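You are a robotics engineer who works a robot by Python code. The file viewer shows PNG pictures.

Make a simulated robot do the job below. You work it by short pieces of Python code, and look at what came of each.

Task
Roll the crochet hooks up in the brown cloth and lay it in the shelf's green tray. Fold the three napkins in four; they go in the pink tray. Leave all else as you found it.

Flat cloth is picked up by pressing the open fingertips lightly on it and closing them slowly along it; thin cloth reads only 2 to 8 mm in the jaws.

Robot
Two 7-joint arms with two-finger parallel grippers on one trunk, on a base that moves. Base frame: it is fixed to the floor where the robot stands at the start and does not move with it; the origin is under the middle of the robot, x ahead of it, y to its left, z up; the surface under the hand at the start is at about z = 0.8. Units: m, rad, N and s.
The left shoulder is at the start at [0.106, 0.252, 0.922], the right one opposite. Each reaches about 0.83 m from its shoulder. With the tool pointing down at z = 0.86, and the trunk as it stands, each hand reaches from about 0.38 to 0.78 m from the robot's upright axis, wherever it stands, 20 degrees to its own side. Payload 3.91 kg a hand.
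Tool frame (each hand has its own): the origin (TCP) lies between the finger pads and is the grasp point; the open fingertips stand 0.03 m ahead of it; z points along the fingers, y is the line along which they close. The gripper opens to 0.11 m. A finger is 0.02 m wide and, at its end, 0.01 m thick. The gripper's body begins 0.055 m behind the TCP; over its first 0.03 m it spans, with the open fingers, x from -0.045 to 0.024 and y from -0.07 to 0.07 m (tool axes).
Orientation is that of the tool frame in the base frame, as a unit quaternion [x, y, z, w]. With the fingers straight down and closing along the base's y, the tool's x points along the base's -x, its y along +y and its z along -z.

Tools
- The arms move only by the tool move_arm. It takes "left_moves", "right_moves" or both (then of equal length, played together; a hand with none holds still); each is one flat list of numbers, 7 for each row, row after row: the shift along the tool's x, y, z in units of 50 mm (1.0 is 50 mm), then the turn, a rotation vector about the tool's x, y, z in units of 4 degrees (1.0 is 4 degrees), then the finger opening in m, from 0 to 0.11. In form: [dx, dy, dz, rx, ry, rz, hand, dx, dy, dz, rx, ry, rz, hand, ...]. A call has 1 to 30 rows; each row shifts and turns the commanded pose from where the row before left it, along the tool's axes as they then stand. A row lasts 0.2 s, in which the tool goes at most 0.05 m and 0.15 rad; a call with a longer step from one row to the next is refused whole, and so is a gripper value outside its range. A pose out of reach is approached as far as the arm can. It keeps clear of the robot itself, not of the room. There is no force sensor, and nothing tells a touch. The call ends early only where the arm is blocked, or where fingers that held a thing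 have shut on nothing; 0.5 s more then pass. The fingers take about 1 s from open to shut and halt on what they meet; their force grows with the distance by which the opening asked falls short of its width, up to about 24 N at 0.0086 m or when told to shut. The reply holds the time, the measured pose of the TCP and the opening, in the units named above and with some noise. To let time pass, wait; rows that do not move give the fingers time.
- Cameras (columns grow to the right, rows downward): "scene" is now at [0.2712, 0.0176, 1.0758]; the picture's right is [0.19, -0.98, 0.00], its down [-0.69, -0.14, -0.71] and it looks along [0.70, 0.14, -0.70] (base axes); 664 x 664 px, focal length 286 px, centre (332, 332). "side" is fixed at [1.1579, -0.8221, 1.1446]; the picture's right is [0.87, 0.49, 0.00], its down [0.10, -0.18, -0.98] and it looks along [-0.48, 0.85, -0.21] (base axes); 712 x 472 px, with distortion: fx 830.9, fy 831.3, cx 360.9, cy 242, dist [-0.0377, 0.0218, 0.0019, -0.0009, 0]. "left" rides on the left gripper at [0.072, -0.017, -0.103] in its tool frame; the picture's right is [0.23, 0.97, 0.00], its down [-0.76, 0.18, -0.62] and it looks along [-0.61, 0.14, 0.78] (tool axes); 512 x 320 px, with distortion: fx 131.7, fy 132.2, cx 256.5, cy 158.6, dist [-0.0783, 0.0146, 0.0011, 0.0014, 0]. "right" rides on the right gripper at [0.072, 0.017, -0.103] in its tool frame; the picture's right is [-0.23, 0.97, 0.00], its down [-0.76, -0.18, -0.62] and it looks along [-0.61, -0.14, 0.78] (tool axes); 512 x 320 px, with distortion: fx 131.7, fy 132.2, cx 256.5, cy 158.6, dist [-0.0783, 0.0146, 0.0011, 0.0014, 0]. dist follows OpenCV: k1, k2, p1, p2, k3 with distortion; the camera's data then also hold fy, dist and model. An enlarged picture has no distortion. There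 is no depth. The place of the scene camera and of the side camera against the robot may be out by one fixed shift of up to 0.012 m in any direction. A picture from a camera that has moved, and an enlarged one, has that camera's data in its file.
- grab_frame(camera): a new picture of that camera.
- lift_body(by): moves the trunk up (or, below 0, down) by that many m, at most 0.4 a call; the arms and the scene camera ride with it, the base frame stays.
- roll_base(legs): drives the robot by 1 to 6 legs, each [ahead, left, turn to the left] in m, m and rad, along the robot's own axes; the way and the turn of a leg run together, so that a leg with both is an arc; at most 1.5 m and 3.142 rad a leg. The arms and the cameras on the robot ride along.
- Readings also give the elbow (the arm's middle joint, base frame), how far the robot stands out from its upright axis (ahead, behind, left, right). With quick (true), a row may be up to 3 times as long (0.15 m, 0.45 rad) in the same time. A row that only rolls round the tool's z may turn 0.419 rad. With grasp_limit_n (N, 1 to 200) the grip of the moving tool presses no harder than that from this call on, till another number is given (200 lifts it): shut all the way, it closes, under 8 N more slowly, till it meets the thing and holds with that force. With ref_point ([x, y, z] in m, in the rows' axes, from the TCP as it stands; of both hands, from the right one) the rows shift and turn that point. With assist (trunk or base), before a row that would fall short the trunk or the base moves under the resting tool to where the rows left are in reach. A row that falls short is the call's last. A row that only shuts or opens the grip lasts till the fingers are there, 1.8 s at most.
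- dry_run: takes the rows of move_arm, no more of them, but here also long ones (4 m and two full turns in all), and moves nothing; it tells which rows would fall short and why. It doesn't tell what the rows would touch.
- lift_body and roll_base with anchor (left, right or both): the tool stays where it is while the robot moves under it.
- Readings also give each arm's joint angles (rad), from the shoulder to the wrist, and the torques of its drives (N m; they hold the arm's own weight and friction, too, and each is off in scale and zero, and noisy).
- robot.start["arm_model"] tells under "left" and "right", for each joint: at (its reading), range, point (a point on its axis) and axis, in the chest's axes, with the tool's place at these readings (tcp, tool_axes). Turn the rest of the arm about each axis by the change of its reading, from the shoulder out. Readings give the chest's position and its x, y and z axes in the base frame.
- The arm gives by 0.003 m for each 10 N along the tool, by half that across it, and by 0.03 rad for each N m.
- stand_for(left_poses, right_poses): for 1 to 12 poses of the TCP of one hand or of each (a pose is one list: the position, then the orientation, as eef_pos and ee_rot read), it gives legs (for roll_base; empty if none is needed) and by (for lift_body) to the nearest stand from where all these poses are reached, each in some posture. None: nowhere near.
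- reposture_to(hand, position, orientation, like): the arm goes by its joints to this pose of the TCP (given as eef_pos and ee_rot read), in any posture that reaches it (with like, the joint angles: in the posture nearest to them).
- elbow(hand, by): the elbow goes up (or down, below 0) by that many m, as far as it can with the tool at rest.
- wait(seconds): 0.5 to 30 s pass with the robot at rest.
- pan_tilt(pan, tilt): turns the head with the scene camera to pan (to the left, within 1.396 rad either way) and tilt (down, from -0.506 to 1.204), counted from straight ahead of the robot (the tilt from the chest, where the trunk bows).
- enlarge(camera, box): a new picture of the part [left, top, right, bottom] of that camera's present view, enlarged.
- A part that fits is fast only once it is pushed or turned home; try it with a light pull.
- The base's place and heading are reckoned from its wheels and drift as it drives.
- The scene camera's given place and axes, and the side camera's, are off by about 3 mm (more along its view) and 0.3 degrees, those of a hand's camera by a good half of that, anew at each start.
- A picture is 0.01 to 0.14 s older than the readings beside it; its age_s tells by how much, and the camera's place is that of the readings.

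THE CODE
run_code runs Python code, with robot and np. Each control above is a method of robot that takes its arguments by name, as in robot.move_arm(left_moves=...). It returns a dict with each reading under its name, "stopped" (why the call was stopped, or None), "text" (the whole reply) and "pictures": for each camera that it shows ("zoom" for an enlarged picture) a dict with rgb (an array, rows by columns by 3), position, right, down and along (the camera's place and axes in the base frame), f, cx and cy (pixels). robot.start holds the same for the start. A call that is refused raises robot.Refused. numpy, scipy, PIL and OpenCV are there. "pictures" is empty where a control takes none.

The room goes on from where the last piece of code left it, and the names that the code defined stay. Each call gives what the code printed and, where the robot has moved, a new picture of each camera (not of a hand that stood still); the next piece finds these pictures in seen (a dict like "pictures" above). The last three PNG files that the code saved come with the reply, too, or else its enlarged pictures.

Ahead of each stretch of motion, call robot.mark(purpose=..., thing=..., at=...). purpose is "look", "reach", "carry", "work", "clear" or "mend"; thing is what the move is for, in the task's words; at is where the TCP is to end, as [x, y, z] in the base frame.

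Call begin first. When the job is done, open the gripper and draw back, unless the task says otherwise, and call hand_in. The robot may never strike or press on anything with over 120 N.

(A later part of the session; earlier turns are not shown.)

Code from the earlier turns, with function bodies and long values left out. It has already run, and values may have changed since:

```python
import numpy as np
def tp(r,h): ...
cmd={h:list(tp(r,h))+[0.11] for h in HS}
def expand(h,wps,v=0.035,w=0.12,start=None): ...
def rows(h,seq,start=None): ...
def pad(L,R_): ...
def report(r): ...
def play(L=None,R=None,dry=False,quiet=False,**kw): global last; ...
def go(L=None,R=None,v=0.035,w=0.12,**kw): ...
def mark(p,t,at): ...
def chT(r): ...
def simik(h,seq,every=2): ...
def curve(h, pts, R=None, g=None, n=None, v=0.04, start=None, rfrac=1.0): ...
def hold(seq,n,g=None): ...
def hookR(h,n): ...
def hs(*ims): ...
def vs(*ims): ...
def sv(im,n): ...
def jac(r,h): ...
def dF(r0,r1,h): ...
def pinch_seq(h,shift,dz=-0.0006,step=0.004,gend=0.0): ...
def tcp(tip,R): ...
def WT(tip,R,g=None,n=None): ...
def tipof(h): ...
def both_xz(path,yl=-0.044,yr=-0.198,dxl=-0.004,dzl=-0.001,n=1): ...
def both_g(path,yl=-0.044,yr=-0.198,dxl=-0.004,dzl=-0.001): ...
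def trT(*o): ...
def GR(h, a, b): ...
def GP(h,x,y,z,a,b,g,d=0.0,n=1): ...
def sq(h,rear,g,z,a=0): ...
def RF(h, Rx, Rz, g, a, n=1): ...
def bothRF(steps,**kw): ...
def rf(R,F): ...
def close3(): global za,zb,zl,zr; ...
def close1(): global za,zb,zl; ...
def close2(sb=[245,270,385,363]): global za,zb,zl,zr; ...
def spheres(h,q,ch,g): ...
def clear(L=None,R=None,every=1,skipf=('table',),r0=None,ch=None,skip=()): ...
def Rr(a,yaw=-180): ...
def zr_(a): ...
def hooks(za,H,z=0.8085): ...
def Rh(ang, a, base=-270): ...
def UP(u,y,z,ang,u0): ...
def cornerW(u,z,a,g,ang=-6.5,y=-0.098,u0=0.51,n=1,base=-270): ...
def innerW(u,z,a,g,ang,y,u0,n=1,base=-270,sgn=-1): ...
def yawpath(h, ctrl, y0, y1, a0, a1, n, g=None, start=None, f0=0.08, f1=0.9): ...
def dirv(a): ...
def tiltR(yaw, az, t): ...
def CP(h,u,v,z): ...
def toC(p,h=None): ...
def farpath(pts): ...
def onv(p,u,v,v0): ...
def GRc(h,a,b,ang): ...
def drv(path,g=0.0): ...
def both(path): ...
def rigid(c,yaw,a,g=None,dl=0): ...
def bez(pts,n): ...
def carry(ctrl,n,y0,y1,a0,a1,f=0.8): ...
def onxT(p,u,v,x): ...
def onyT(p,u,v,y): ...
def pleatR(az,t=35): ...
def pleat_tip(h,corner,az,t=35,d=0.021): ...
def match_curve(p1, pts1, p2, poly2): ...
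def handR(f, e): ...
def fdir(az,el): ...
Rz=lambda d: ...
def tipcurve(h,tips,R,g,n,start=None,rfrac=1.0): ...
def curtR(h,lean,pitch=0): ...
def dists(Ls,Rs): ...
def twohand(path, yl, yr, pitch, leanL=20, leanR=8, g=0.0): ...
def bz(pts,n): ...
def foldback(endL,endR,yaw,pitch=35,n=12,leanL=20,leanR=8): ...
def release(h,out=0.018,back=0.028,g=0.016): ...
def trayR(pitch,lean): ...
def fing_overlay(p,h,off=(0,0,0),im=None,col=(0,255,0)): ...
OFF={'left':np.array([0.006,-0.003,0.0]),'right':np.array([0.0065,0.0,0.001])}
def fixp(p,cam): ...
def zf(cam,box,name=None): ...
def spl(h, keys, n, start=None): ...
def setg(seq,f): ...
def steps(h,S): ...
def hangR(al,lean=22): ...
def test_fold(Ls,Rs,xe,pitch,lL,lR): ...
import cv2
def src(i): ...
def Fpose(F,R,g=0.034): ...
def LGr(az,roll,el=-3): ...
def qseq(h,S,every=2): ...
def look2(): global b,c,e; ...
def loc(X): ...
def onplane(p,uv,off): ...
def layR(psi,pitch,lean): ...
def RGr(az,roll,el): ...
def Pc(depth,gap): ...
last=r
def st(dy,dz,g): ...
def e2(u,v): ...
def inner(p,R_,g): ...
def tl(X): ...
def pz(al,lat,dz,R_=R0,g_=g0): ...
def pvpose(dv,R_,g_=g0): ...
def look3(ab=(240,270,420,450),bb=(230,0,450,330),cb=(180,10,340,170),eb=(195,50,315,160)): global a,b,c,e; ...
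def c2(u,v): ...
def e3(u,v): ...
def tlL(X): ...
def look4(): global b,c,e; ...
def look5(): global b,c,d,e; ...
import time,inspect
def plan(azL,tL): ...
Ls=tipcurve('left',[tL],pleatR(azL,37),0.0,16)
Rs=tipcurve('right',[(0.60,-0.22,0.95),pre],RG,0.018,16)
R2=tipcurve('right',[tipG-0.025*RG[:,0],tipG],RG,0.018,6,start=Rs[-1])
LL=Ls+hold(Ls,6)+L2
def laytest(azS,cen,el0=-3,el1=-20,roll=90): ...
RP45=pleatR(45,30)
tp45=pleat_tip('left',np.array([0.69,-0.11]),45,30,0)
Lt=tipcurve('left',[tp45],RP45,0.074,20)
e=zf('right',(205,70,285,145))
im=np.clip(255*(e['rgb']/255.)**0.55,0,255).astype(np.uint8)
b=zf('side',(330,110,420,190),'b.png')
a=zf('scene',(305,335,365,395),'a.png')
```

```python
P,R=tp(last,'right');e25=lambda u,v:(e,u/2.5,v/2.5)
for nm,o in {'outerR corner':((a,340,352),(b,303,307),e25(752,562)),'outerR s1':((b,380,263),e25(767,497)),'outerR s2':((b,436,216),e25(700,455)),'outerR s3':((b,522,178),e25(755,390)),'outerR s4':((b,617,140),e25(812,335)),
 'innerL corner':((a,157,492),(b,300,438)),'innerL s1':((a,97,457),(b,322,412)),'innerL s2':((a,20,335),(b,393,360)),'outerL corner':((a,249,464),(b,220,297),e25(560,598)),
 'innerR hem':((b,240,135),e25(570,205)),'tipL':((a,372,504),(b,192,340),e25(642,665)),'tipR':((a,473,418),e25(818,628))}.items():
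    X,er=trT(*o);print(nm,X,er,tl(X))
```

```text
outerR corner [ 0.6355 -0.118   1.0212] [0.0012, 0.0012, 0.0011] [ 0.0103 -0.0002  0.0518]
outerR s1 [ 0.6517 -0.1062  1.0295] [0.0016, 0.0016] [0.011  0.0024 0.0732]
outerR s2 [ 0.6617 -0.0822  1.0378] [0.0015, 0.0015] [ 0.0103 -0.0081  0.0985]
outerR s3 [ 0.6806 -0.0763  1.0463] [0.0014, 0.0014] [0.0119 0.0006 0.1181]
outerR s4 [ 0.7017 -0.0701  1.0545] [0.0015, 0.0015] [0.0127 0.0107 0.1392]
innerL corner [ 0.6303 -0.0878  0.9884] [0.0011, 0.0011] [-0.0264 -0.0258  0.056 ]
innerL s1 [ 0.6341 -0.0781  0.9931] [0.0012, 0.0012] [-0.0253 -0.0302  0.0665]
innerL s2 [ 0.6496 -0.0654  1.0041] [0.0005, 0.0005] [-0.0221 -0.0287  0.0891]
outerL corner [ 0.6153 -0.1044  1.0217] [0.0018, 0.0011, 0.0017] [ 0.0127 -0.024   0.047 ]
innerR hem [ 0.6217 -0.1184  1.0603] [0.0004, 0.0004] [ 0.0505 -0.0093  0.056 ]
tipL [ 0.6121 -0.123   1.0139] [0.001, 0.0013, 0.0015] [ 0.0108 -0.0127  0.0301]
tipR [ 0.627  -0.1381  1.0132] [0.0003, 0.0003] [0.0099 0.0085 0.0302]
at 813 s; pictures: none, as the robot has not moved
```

```python
P0,R0,g0=cmd['right']
way=[(-0.002,0.003,0.01,0.024),(-0.005,0.007,0.028,0.030),(-0.006,0.008,0.05,0.030),(-0.006,0.007,0.068,0.030),(-0.006,0.002,0.077,0.030),(-0.005,-0.003,0.079,0.030),(-0.001,-0.005,0.079,0.030),(0.005,-0.005,0.079,0.030),(0.011,-0.0045,0.079,0.030),(0.0155,-0.004,0.079,0.030)]
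Rs=[(P0+R0@np.array(w[:3]),R0,w[3]) for w in way]
clear(None,Rs)
mark('mend','purple napkin',Rs[-1][0])
r=play(None,Rs);time.sleep(1)
e=zf('right',(205,85,305,175));im=np.clip(255*(e['rgb']/255.)**0.55,0,255).astype(np.uint8);sv(cv2.resize(im,None,fx=2.5,fy=2.5,interpolation=cv2.INTER_CUBIC),'c.png')
b=zf('side',(320,90,450,200),'b.png');a=zf('scene',(275,310,375,410),'a.png')
```

```text
{} jointmargin {'right': np.float64(0.58)}
l P [ 0.6463 -0.0918  1.1561] err [0.4 1.6 2.1] rot0.3 g 0.0025 q [ 2.17  0.01 -1.87  1.8  -1.53  1.73  2.51] elb [0.56 0.12 1.4 ]
r P [ 0.6571 -0.0998  1.0365] err [ 1.3 -1.5 -0.4] rot0.8 g 0.0297 q [ 0.23  0.31 -0.78  1.91 -2.39 -0.2  -0.47] elb [ 0.32 -0.45  0.94]
at 815 s; pictures: scene, right, side, c.png, b.png, a.png
```

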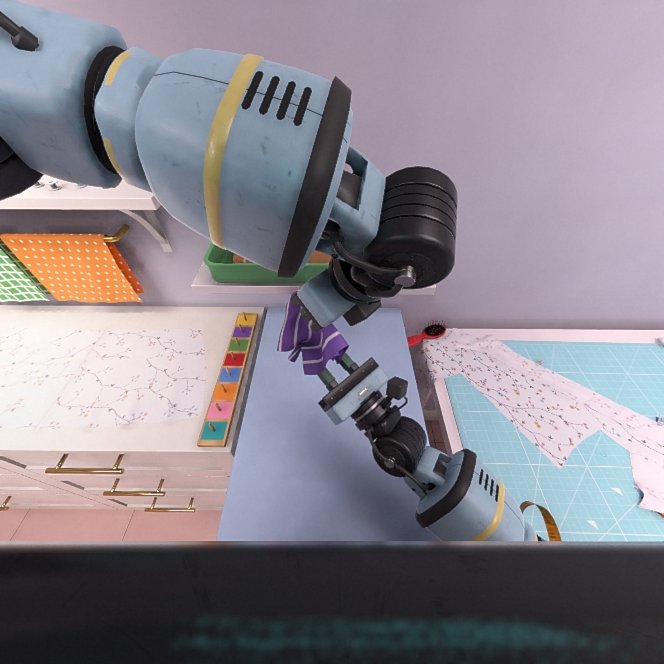

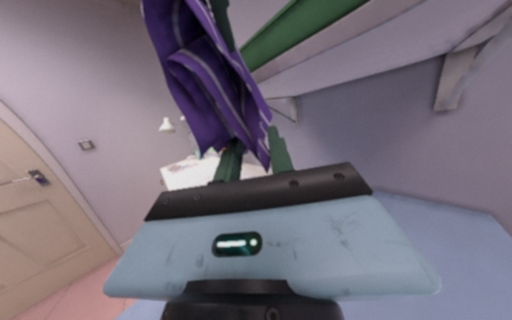

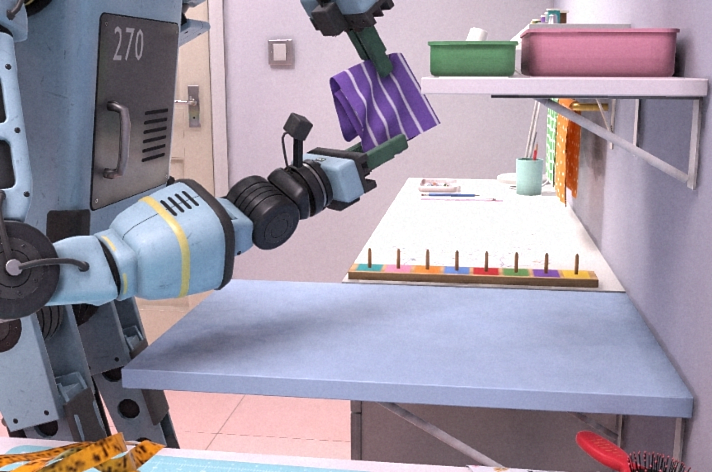

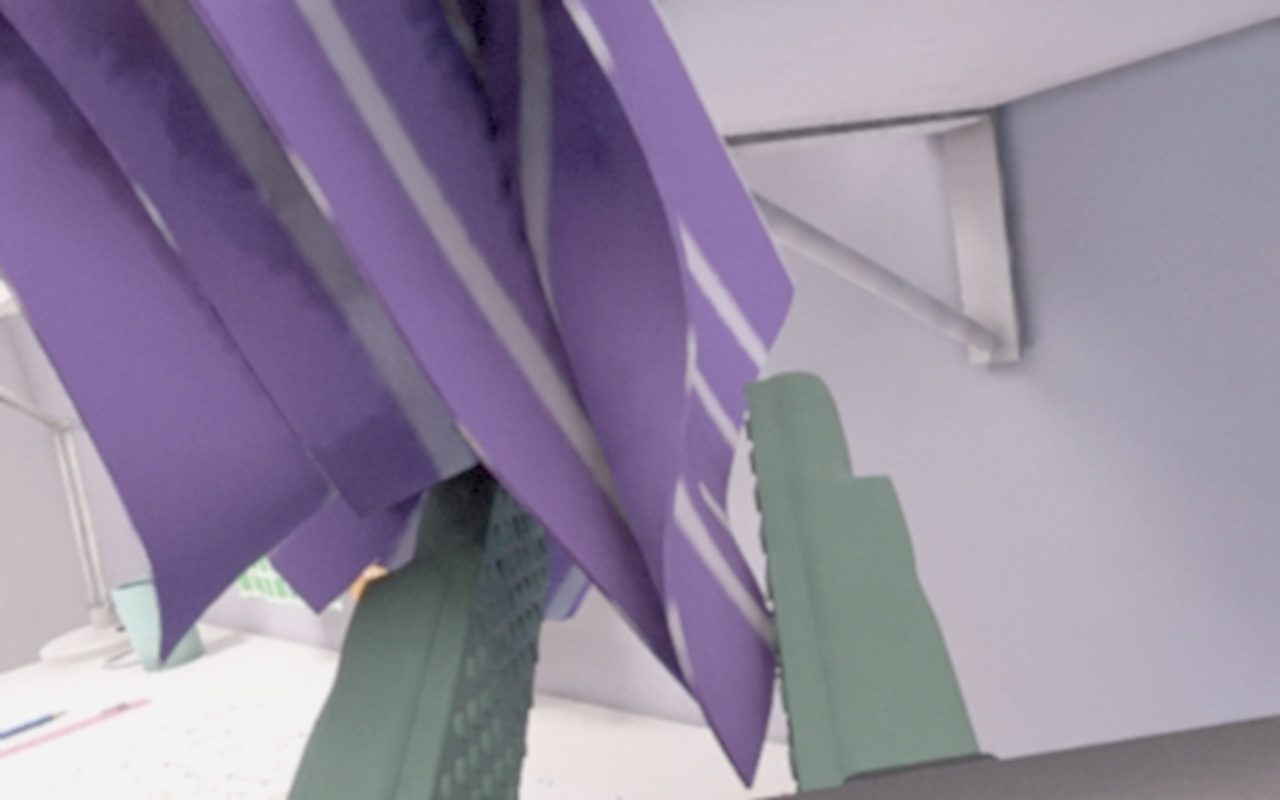

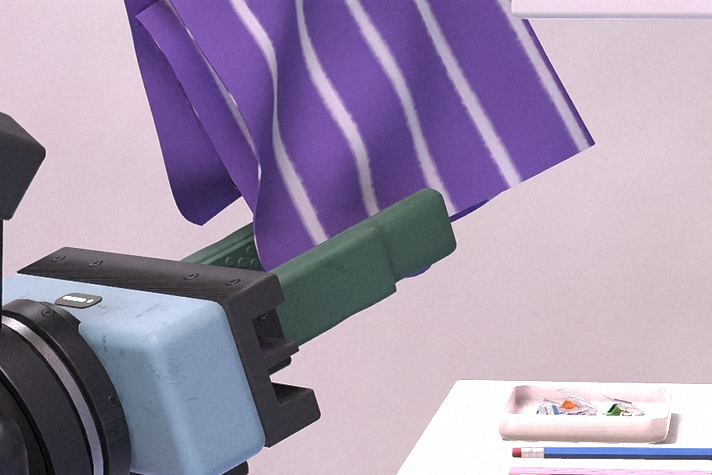

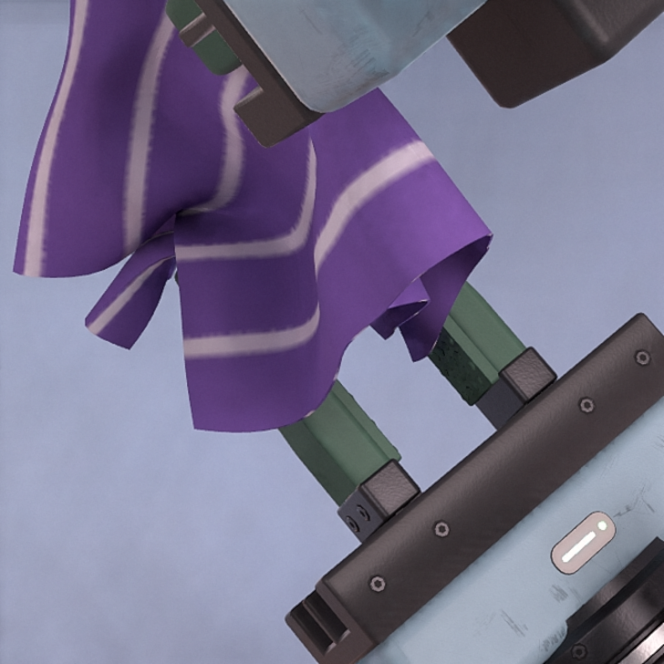

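```python
P,R=tp(last,'right')
for nm,o in {'bit':((b,420,274),e25(572,615)),'outerR corner':((a,417,361),e25(750,787)),'innerL corner':((a,130,348),e25(318,612)),'innerL s1':((a,90,330),e25(272,556)),'outerL':((a,193,428),e25(160,668),(b,195,224))}.items():
    X,er=trT(*o);print(nm,X,er,tl(X))
e=zf('right',(225,128,275,170));im=np.clip(255*(e['rgb']/255.)**0.5,0,255).astype(np.uint8);im=fing_overlay(e,'right',OFF['right'],im.copy());sv(cv2.resize(im,None,fx=2.5,fy=2.5,interpolation=cv2.INTER_CUBIC),'c.png')
b=zf('side',(365,120,425,170),'b.png');c=zf('left',(205,100,305,160),'a.png')
```

```text
bit [ 0.6736 -0.0501  1.0251] [0.0017, 0.0017] [-0.0277 -0.0202  0.0441]
outerR corner [ 0.6391 -0.1214  1.022 ] [0.0008, 0.0008] [-0.0045  0.0077 -0.0265]
innerL corner [ 0.6328 -0.0484  1.0368] [0.001, 0.001] [-0.0066 -0.0495  0.0217]
innerL s1 [ 0.6326 -0.0391  1.0447] [0.001, 0.001] [-0.0014 -0.0563  0.0303]
outerL [ 0.605  -0.0671  1.0422] [0.001, 0.0021, 0.0017] [ 0.0102 -0.0551 -0.0073]
at 815 s; pictures: c.png, b.png, a.png
```

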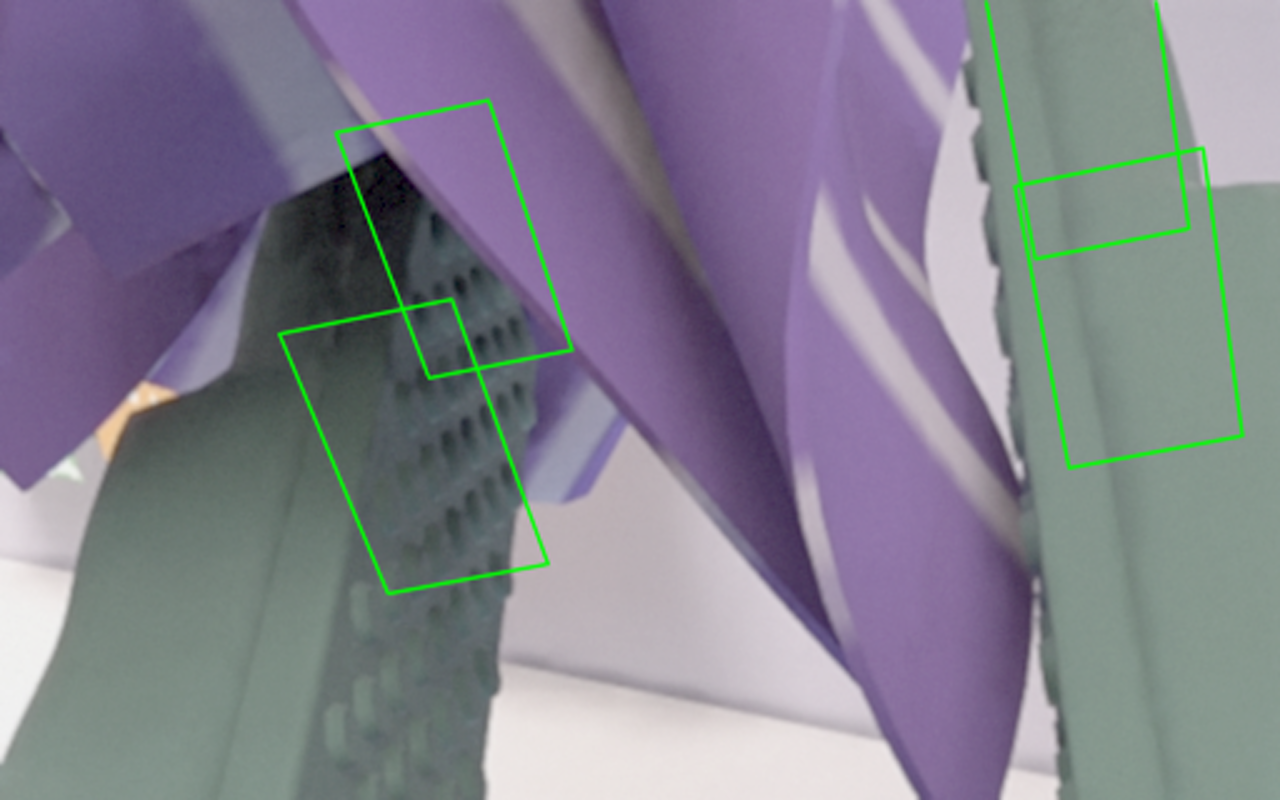

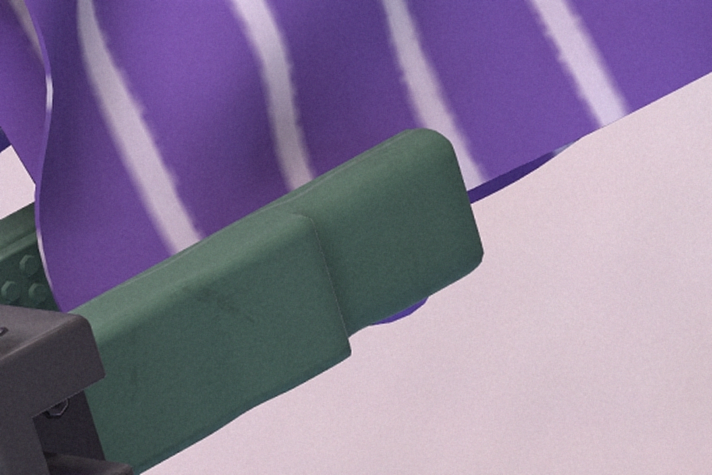

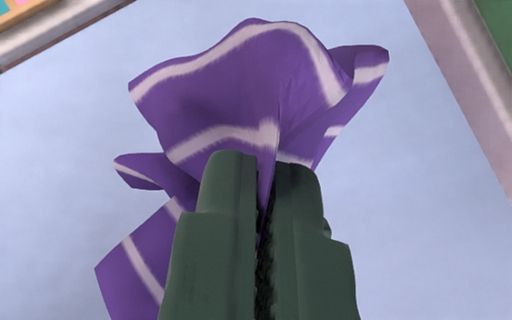

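```python
P0,R0,g0=cmd['right']
way=[(0.001,0.002,-0.001,0.022),(0.002,0.004,-0.002,0.013),(0.002,0.005,-0.002,0.0),(0.002,0.005,-0.002,0.0),(0.002,0.005,-0.002,0.0)]
Rs=[(P0+R0@np.array(w[:3]),R0,w[3]) for w in way]
r=play(None,Rs)
e=zf('right',(205,85,305,175));im=np.clip(255*(e['rgb']/255.)**0.55,0,255).astype(np.uint8);sv(cv2.resize(im,None,fx=2.5,fy=2.5,interpolation=cv2.INTER_CUBIC),'c.png')
b=zf('side',(320,90,450,200),'b.png');a=zf('scene',(275,310,375,410),'a.png')
```

```text
l P [ 0.6463 -0.0918  1.1561] err [0.4 1.6 2.1] rot0.3 g 0.0025 q [ 2.17  0.01 -1.87  1.8  -1.53  1.73  2.51] elb [0.56 0.12 1.4 ]
r P [ 0.6587 -0.1046  1.0378] err [ 1.5 -1.  -0.2] rot0.8 g 0.0025 q [ 0.24  0.33 -0.78  1.92 -2.38 -0.2  -0.47] elb [ 0.32 -0.45  0.94]
at 817 s; pictures: scene, right, side, c.png, b.png, a.png
```

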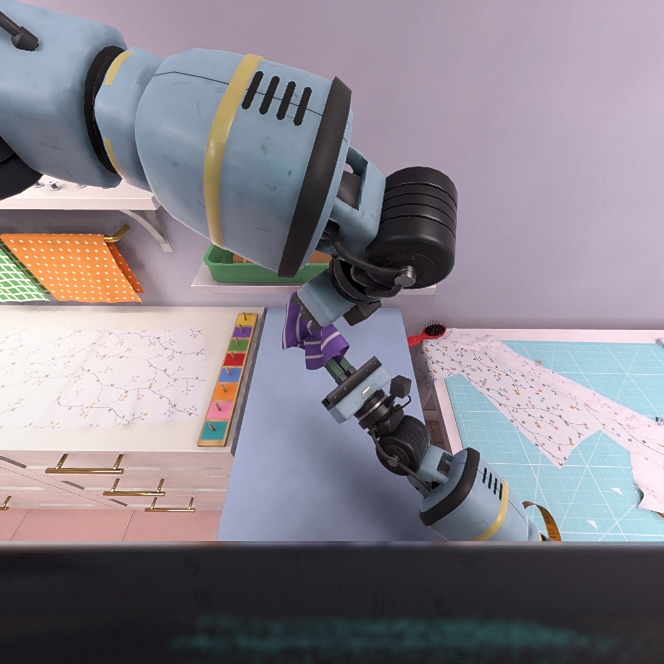

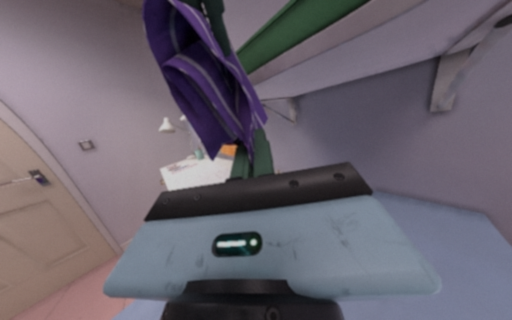

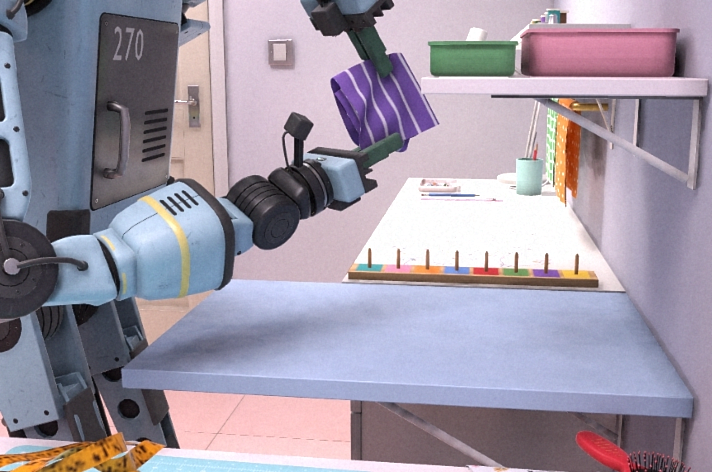

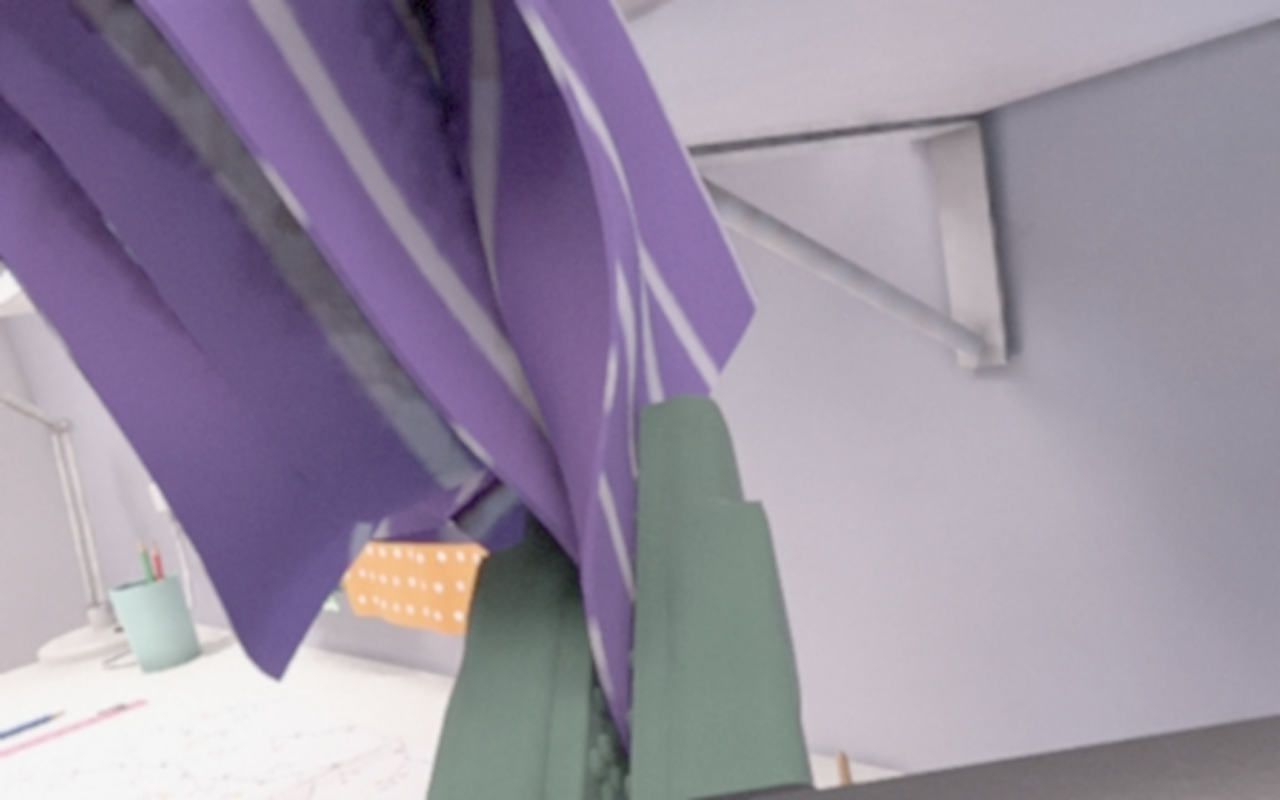

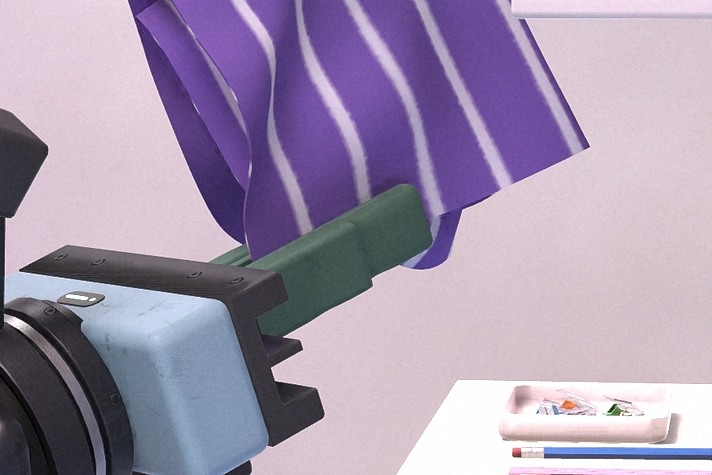

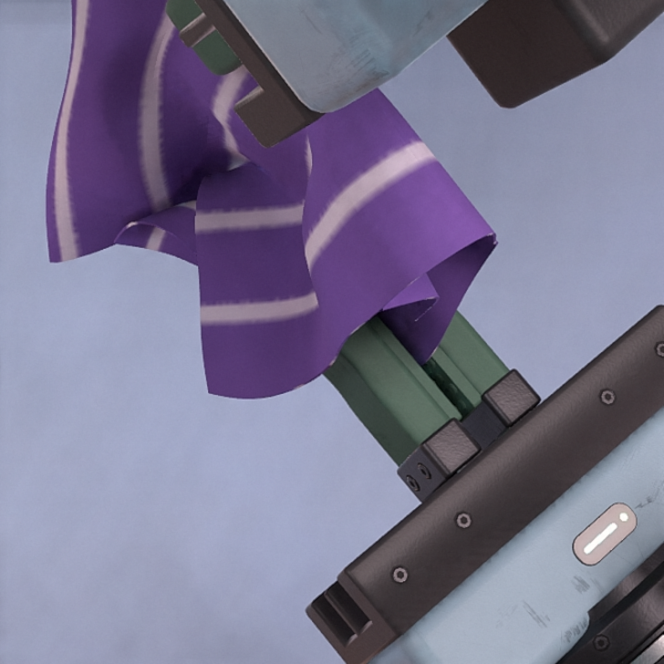

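```python
tL0=tipof('left');tR0=tipof('right');dl=dirv(135)
RL0=cmd['left'][1]
Ls=spl('left',[(5,tL0+0.03*dl+[0,0,-0.004],RL0),(8,tL0+0.045*dl+[0,0,-0.002],RL0),(13,tL0+0.085*dl+[0.012,0.012,0.02],pleatR(42,35)),(20,(0.615,0.09,1.16),pleatR(25,30))],20)
Ls=setg(Ls,lambda i:0.0 if i<4 else 0.03)
Rs=spl('right',[(7,tR0+[-0.003,0,0.002],RGr(43,28,16)),(14,(0.66,-0.075,1.06),RGr(45,66,4)),(20,(0.642,-0.062,1.066),RGr(47,90,-3))],20)
steps('left',Ls);steps('right',Rs);clear(Ls,Rs);play(Ls,Rs,dry=True)
```

```text
left max step 0.017 rot 0.047
right max step 0.005 rot 0.107
{} jointmargin {'left': np.float64(0.11), 'right': np.float64(0.23)}
20 rows: every row is in reach
at 817 s; pictures: scene, side
```

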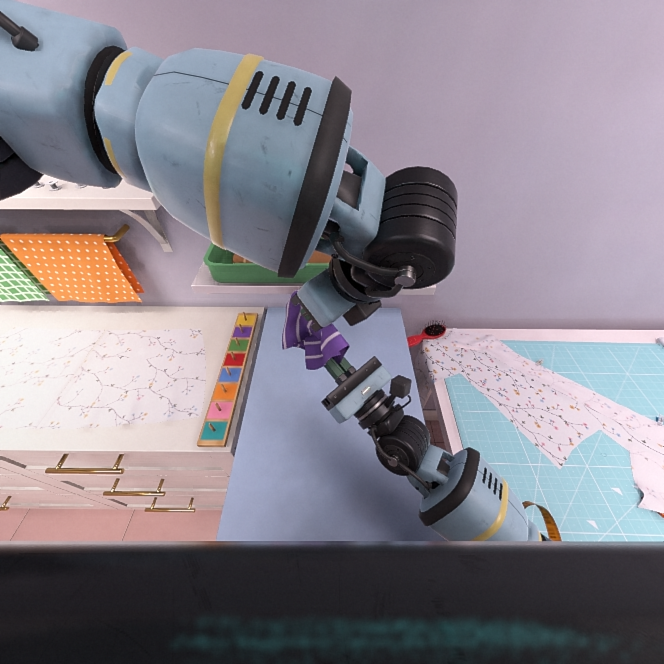

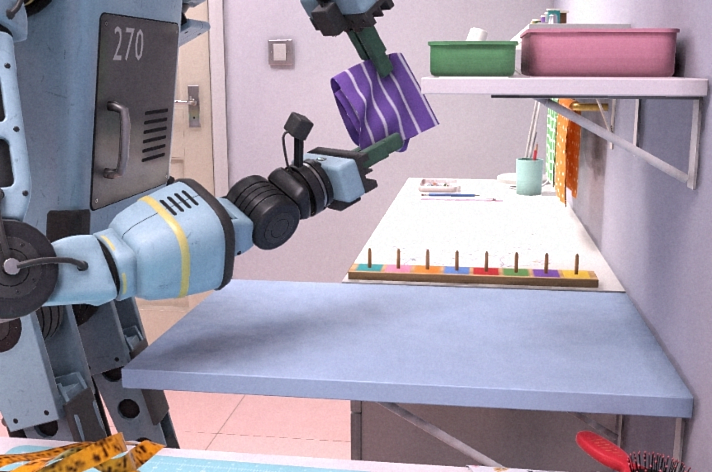

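```python
mark('mend','purple napkin',Rs[-1][0])
r=play(Ls,Rs);time.sleep(2)
look3((240,300,400,460),(270,90,470,320),(180,60,340,200),(150,10,330,170))
```

```text
l P [0.6004 0.0853 1.1884] err [-1.   1.7  2.4] rot0.5 g 0.0305 q [ 2.28  0.76 -1.81  2.4  -1.63  1.61  2.02] elb [0.48 0.35 1.4 ]
r P [ 0.6227 -0.0856  1.0677] err [ 1.2 -1.7  0.1] rot0.6 g 0.0025 q [ 0.07  0.06 -0.55  2.26 -2.71  0.7  -1.9 ] elb [ 0.27 -0.37  0.92]
at 823 s; pictures: scene, right, left, side, a.png, b.png, c.png
```

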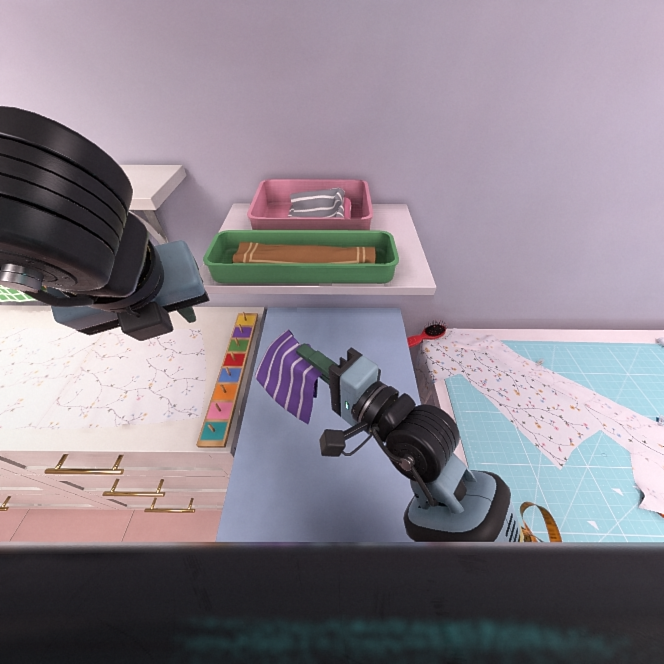

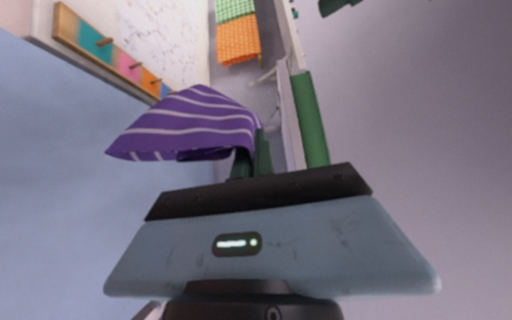

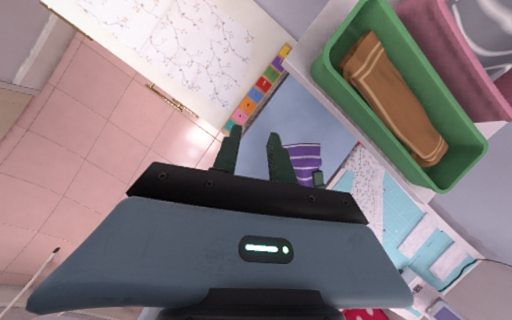

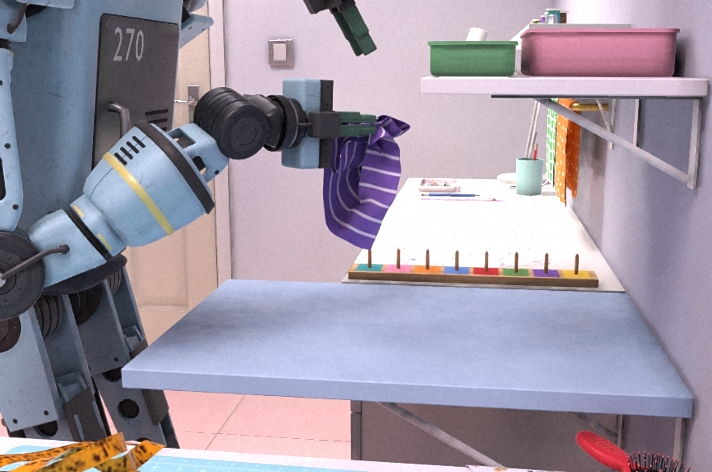

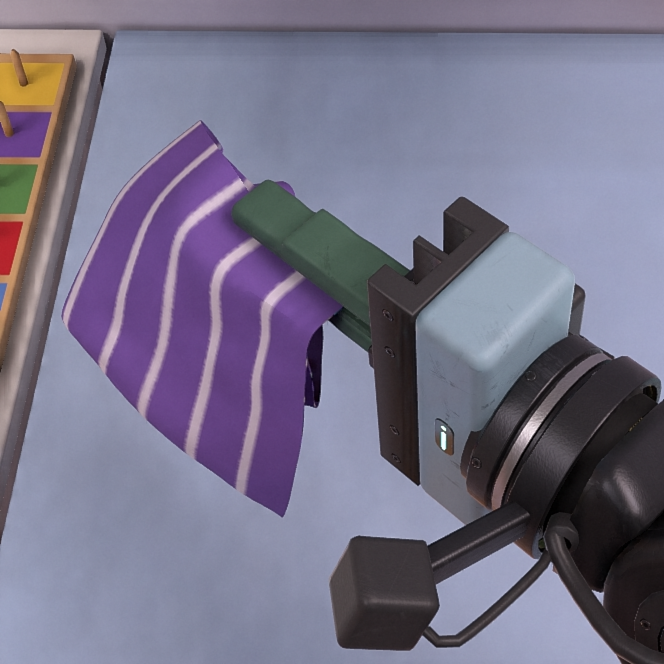

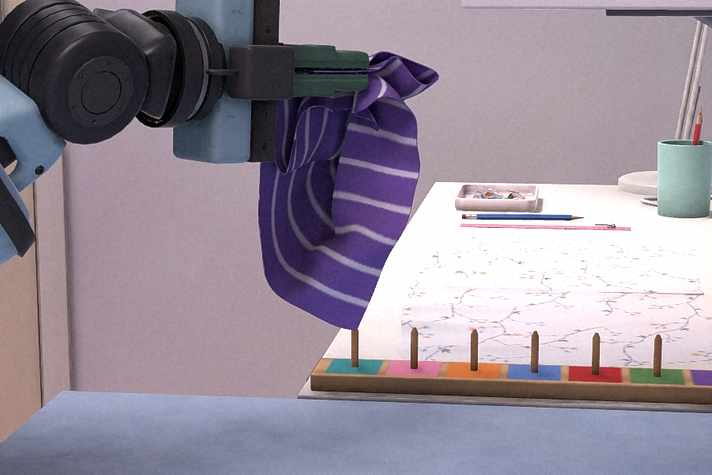

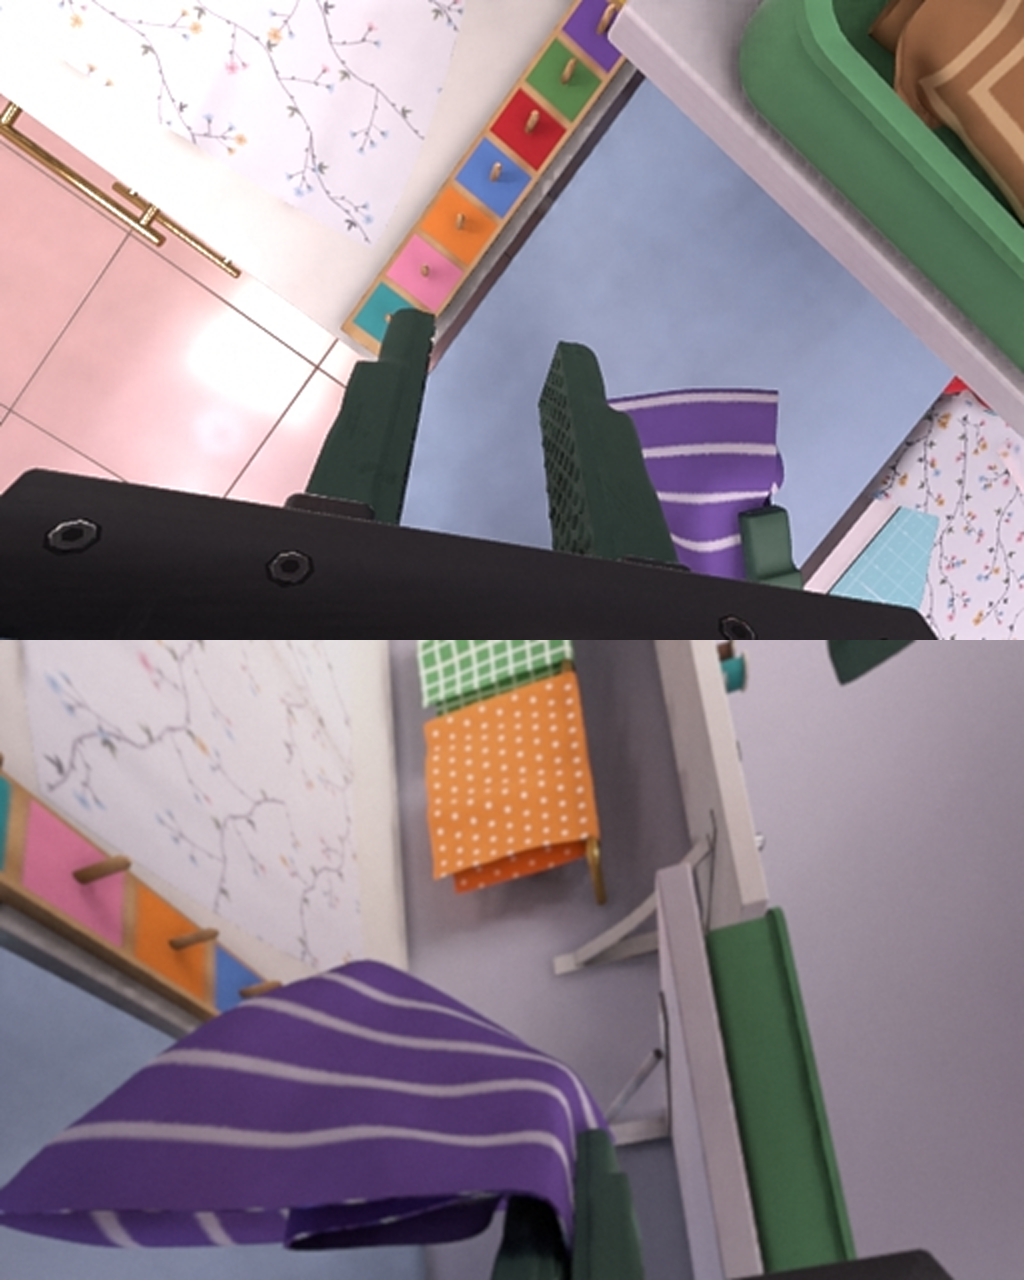

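```python
b=zf('side',(320,95,420,185),'b.png');a=zf('scene',(280,325,340,385),'a.png');c=zf('left',(285,135,335,195))
e=zf('right',(200,110,280,180));im=np.clip(255*(e['rgb']/255.)**0.5,0,255).astype(np.uint8)
sv(vs(cv2.resize(c['rgb'],None,fx=2,fy=2,interpolation=cv2.INTER_CUBIC),cv2.resize(im,None,fx=2,fy=2,interpolation=cv2.INTER_CUBIC)),'c.png')
```

```text
at 823 s; pictures: b.png, a.png, c.png
```

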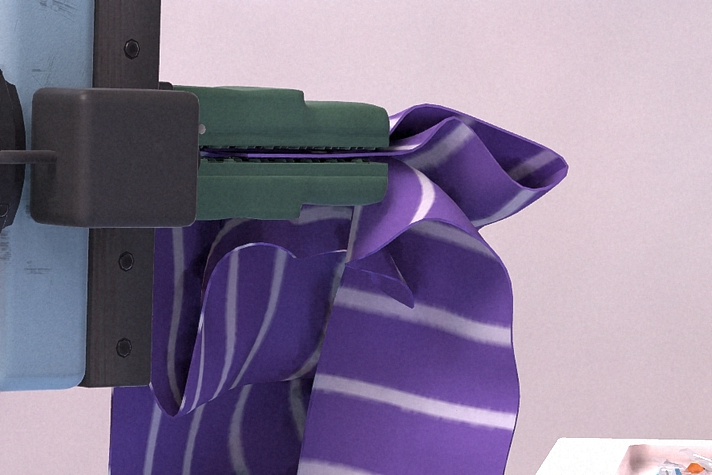

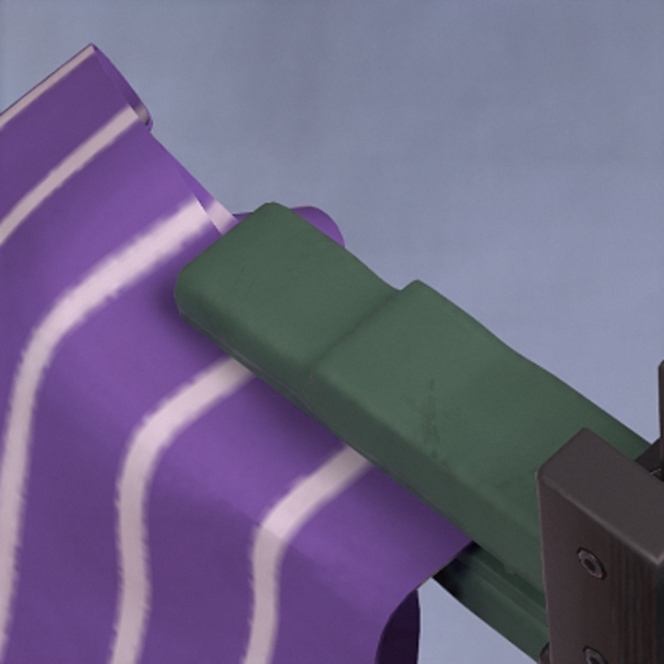

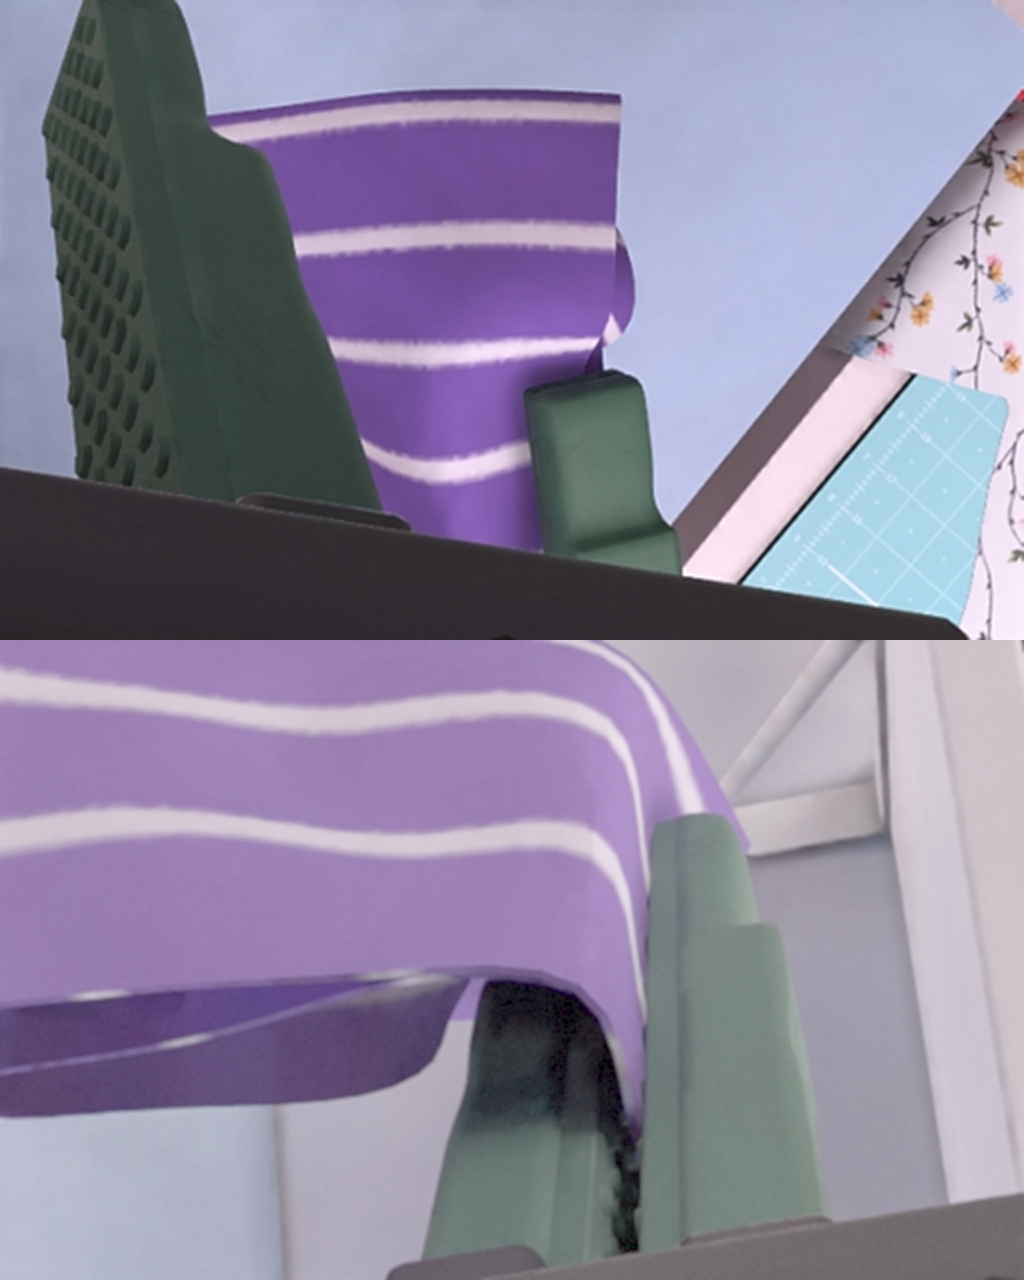

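```python
P,R=tp(last,'right')
pts={}
for nm,o in {'spine corner':((a,93,43),(b,568,175),c2(620,95)),'s4 edge':((a,135,110),(b,445,108),c2(617,238)),'s3 edge':((a,203,205),c2(600,345)),'inner bulge':((a,150,120),(b,455,118),c2(634,285)),'s5 far':((a,0,122),c2(400,108))}.items():
    X,er=trT(*o);pts[nm]=tl(X);print(nm,X,er,tl(X))
a=zf('scene',(240,300,400,460));c=zf('left',(180,60,340,200));e=zf('right',(150,10,330,170))
h1=match_curve(a,[(200,122),(170,145),(140,172),(118,200),(95,245),(65,315)],e,(np.array([(612,1135),(590,1090),(570,1062),(520,1035),(450,1000),(400,972),(365,958)])-[0,640])/2)
print(np.array([tl(x) for x in h1]))
```

```text
spine corner [ 0.6863 -0.0334  1.0596] [0.0017, 0.0009, 0.0021] [-0.0165 -0.0029  0.086 ]
s4 edge [ 0.6574 -0.0432  1.0769] [0.003, 0.0027, 0.0037] [-0.0019  0.0132  0.0585]
s3 edge [ 0.6437 -0.0558  1.0708] [0.0017, 0.0017] [-0.0002  0.0061  0.0403]
inner bulge [ 0.6564 -0.0485  1.0761] [0.0007, 0.0018, 0.0023] [-0.0047  0.0121  0.054 ]
s5 far [ 0.6686 -0.0122  1.047 ] [0.013, 0.013] [ 0.0109 -0.0152  0.0904]
(200, 122) [303. 242.] [ 0.6762 -0.0369  1.0707] [0.0, 0.0]
(170, 145) [295. 225.] [ 0.6673 -0.0253  1.0668] [0.0001, 0.0001]
(140, 172) [279. 208.] [ 0.6607 -0.0125  1.0573] [0.0001, 0.0001]
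(118, 200) [259. 197.] [ 0.6576 -0.0015  1.0428] [0.0001, 0.0001]
(95, 245) [230. 182.] [0.6486 0.0101 1.0234] [0.0001, 0.0001]
(65, 315) [182. 159.] [0.6321 0.0253 0.9951] [0.0, 0.0]
[[-0.0115  0.0078  0.0761]
 [ 0.003   0.004   0.0788]
 [ 0.0165 -0.0051  0.0843]
 [ 0.0262 -0.0193  0.091 ]
 [ 0.0407 -0.0386  0.0945]
 [ 0.0633 -0.0667  0.096 ]]
at 823 s; pictures: 1705_zoom.png, 1706_zoom.png, 1707_zoom.png
```

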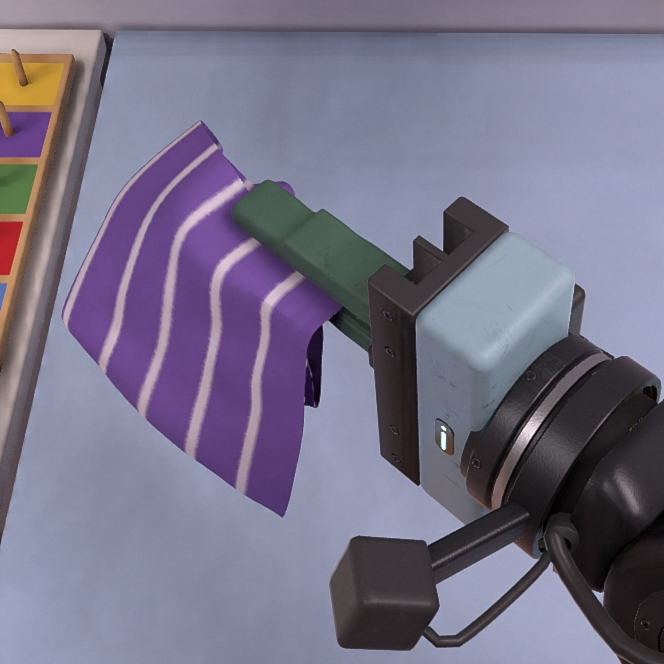

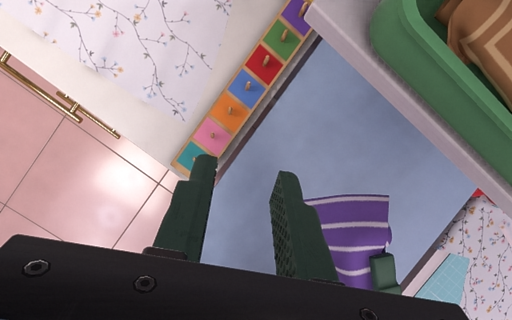

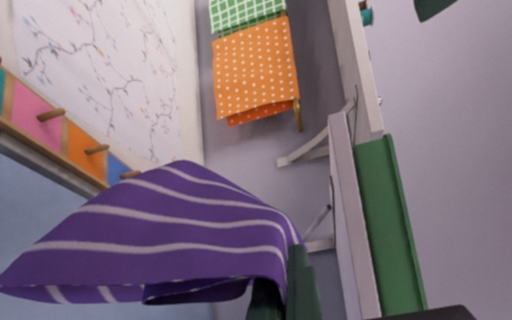

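```python
a=zf('scene',(240,300,400,460));b=zf('side',(300,100,440,260),'b.png');e=zf('right',(90,70,270,180))
im=np.clip(255*(e['rgb']/255.)**0.6,0,255).astype(np.uint8);sv(cv2.resize(im,None,fx=2.5,fy=2.5,interpolation=cv2.INTER_CUBIC),'c.png')
s_=zf('scene',(290,360,340,430),'a.png')
```

```text
at 823 s; pictures: b.png, c.png, a.png
```

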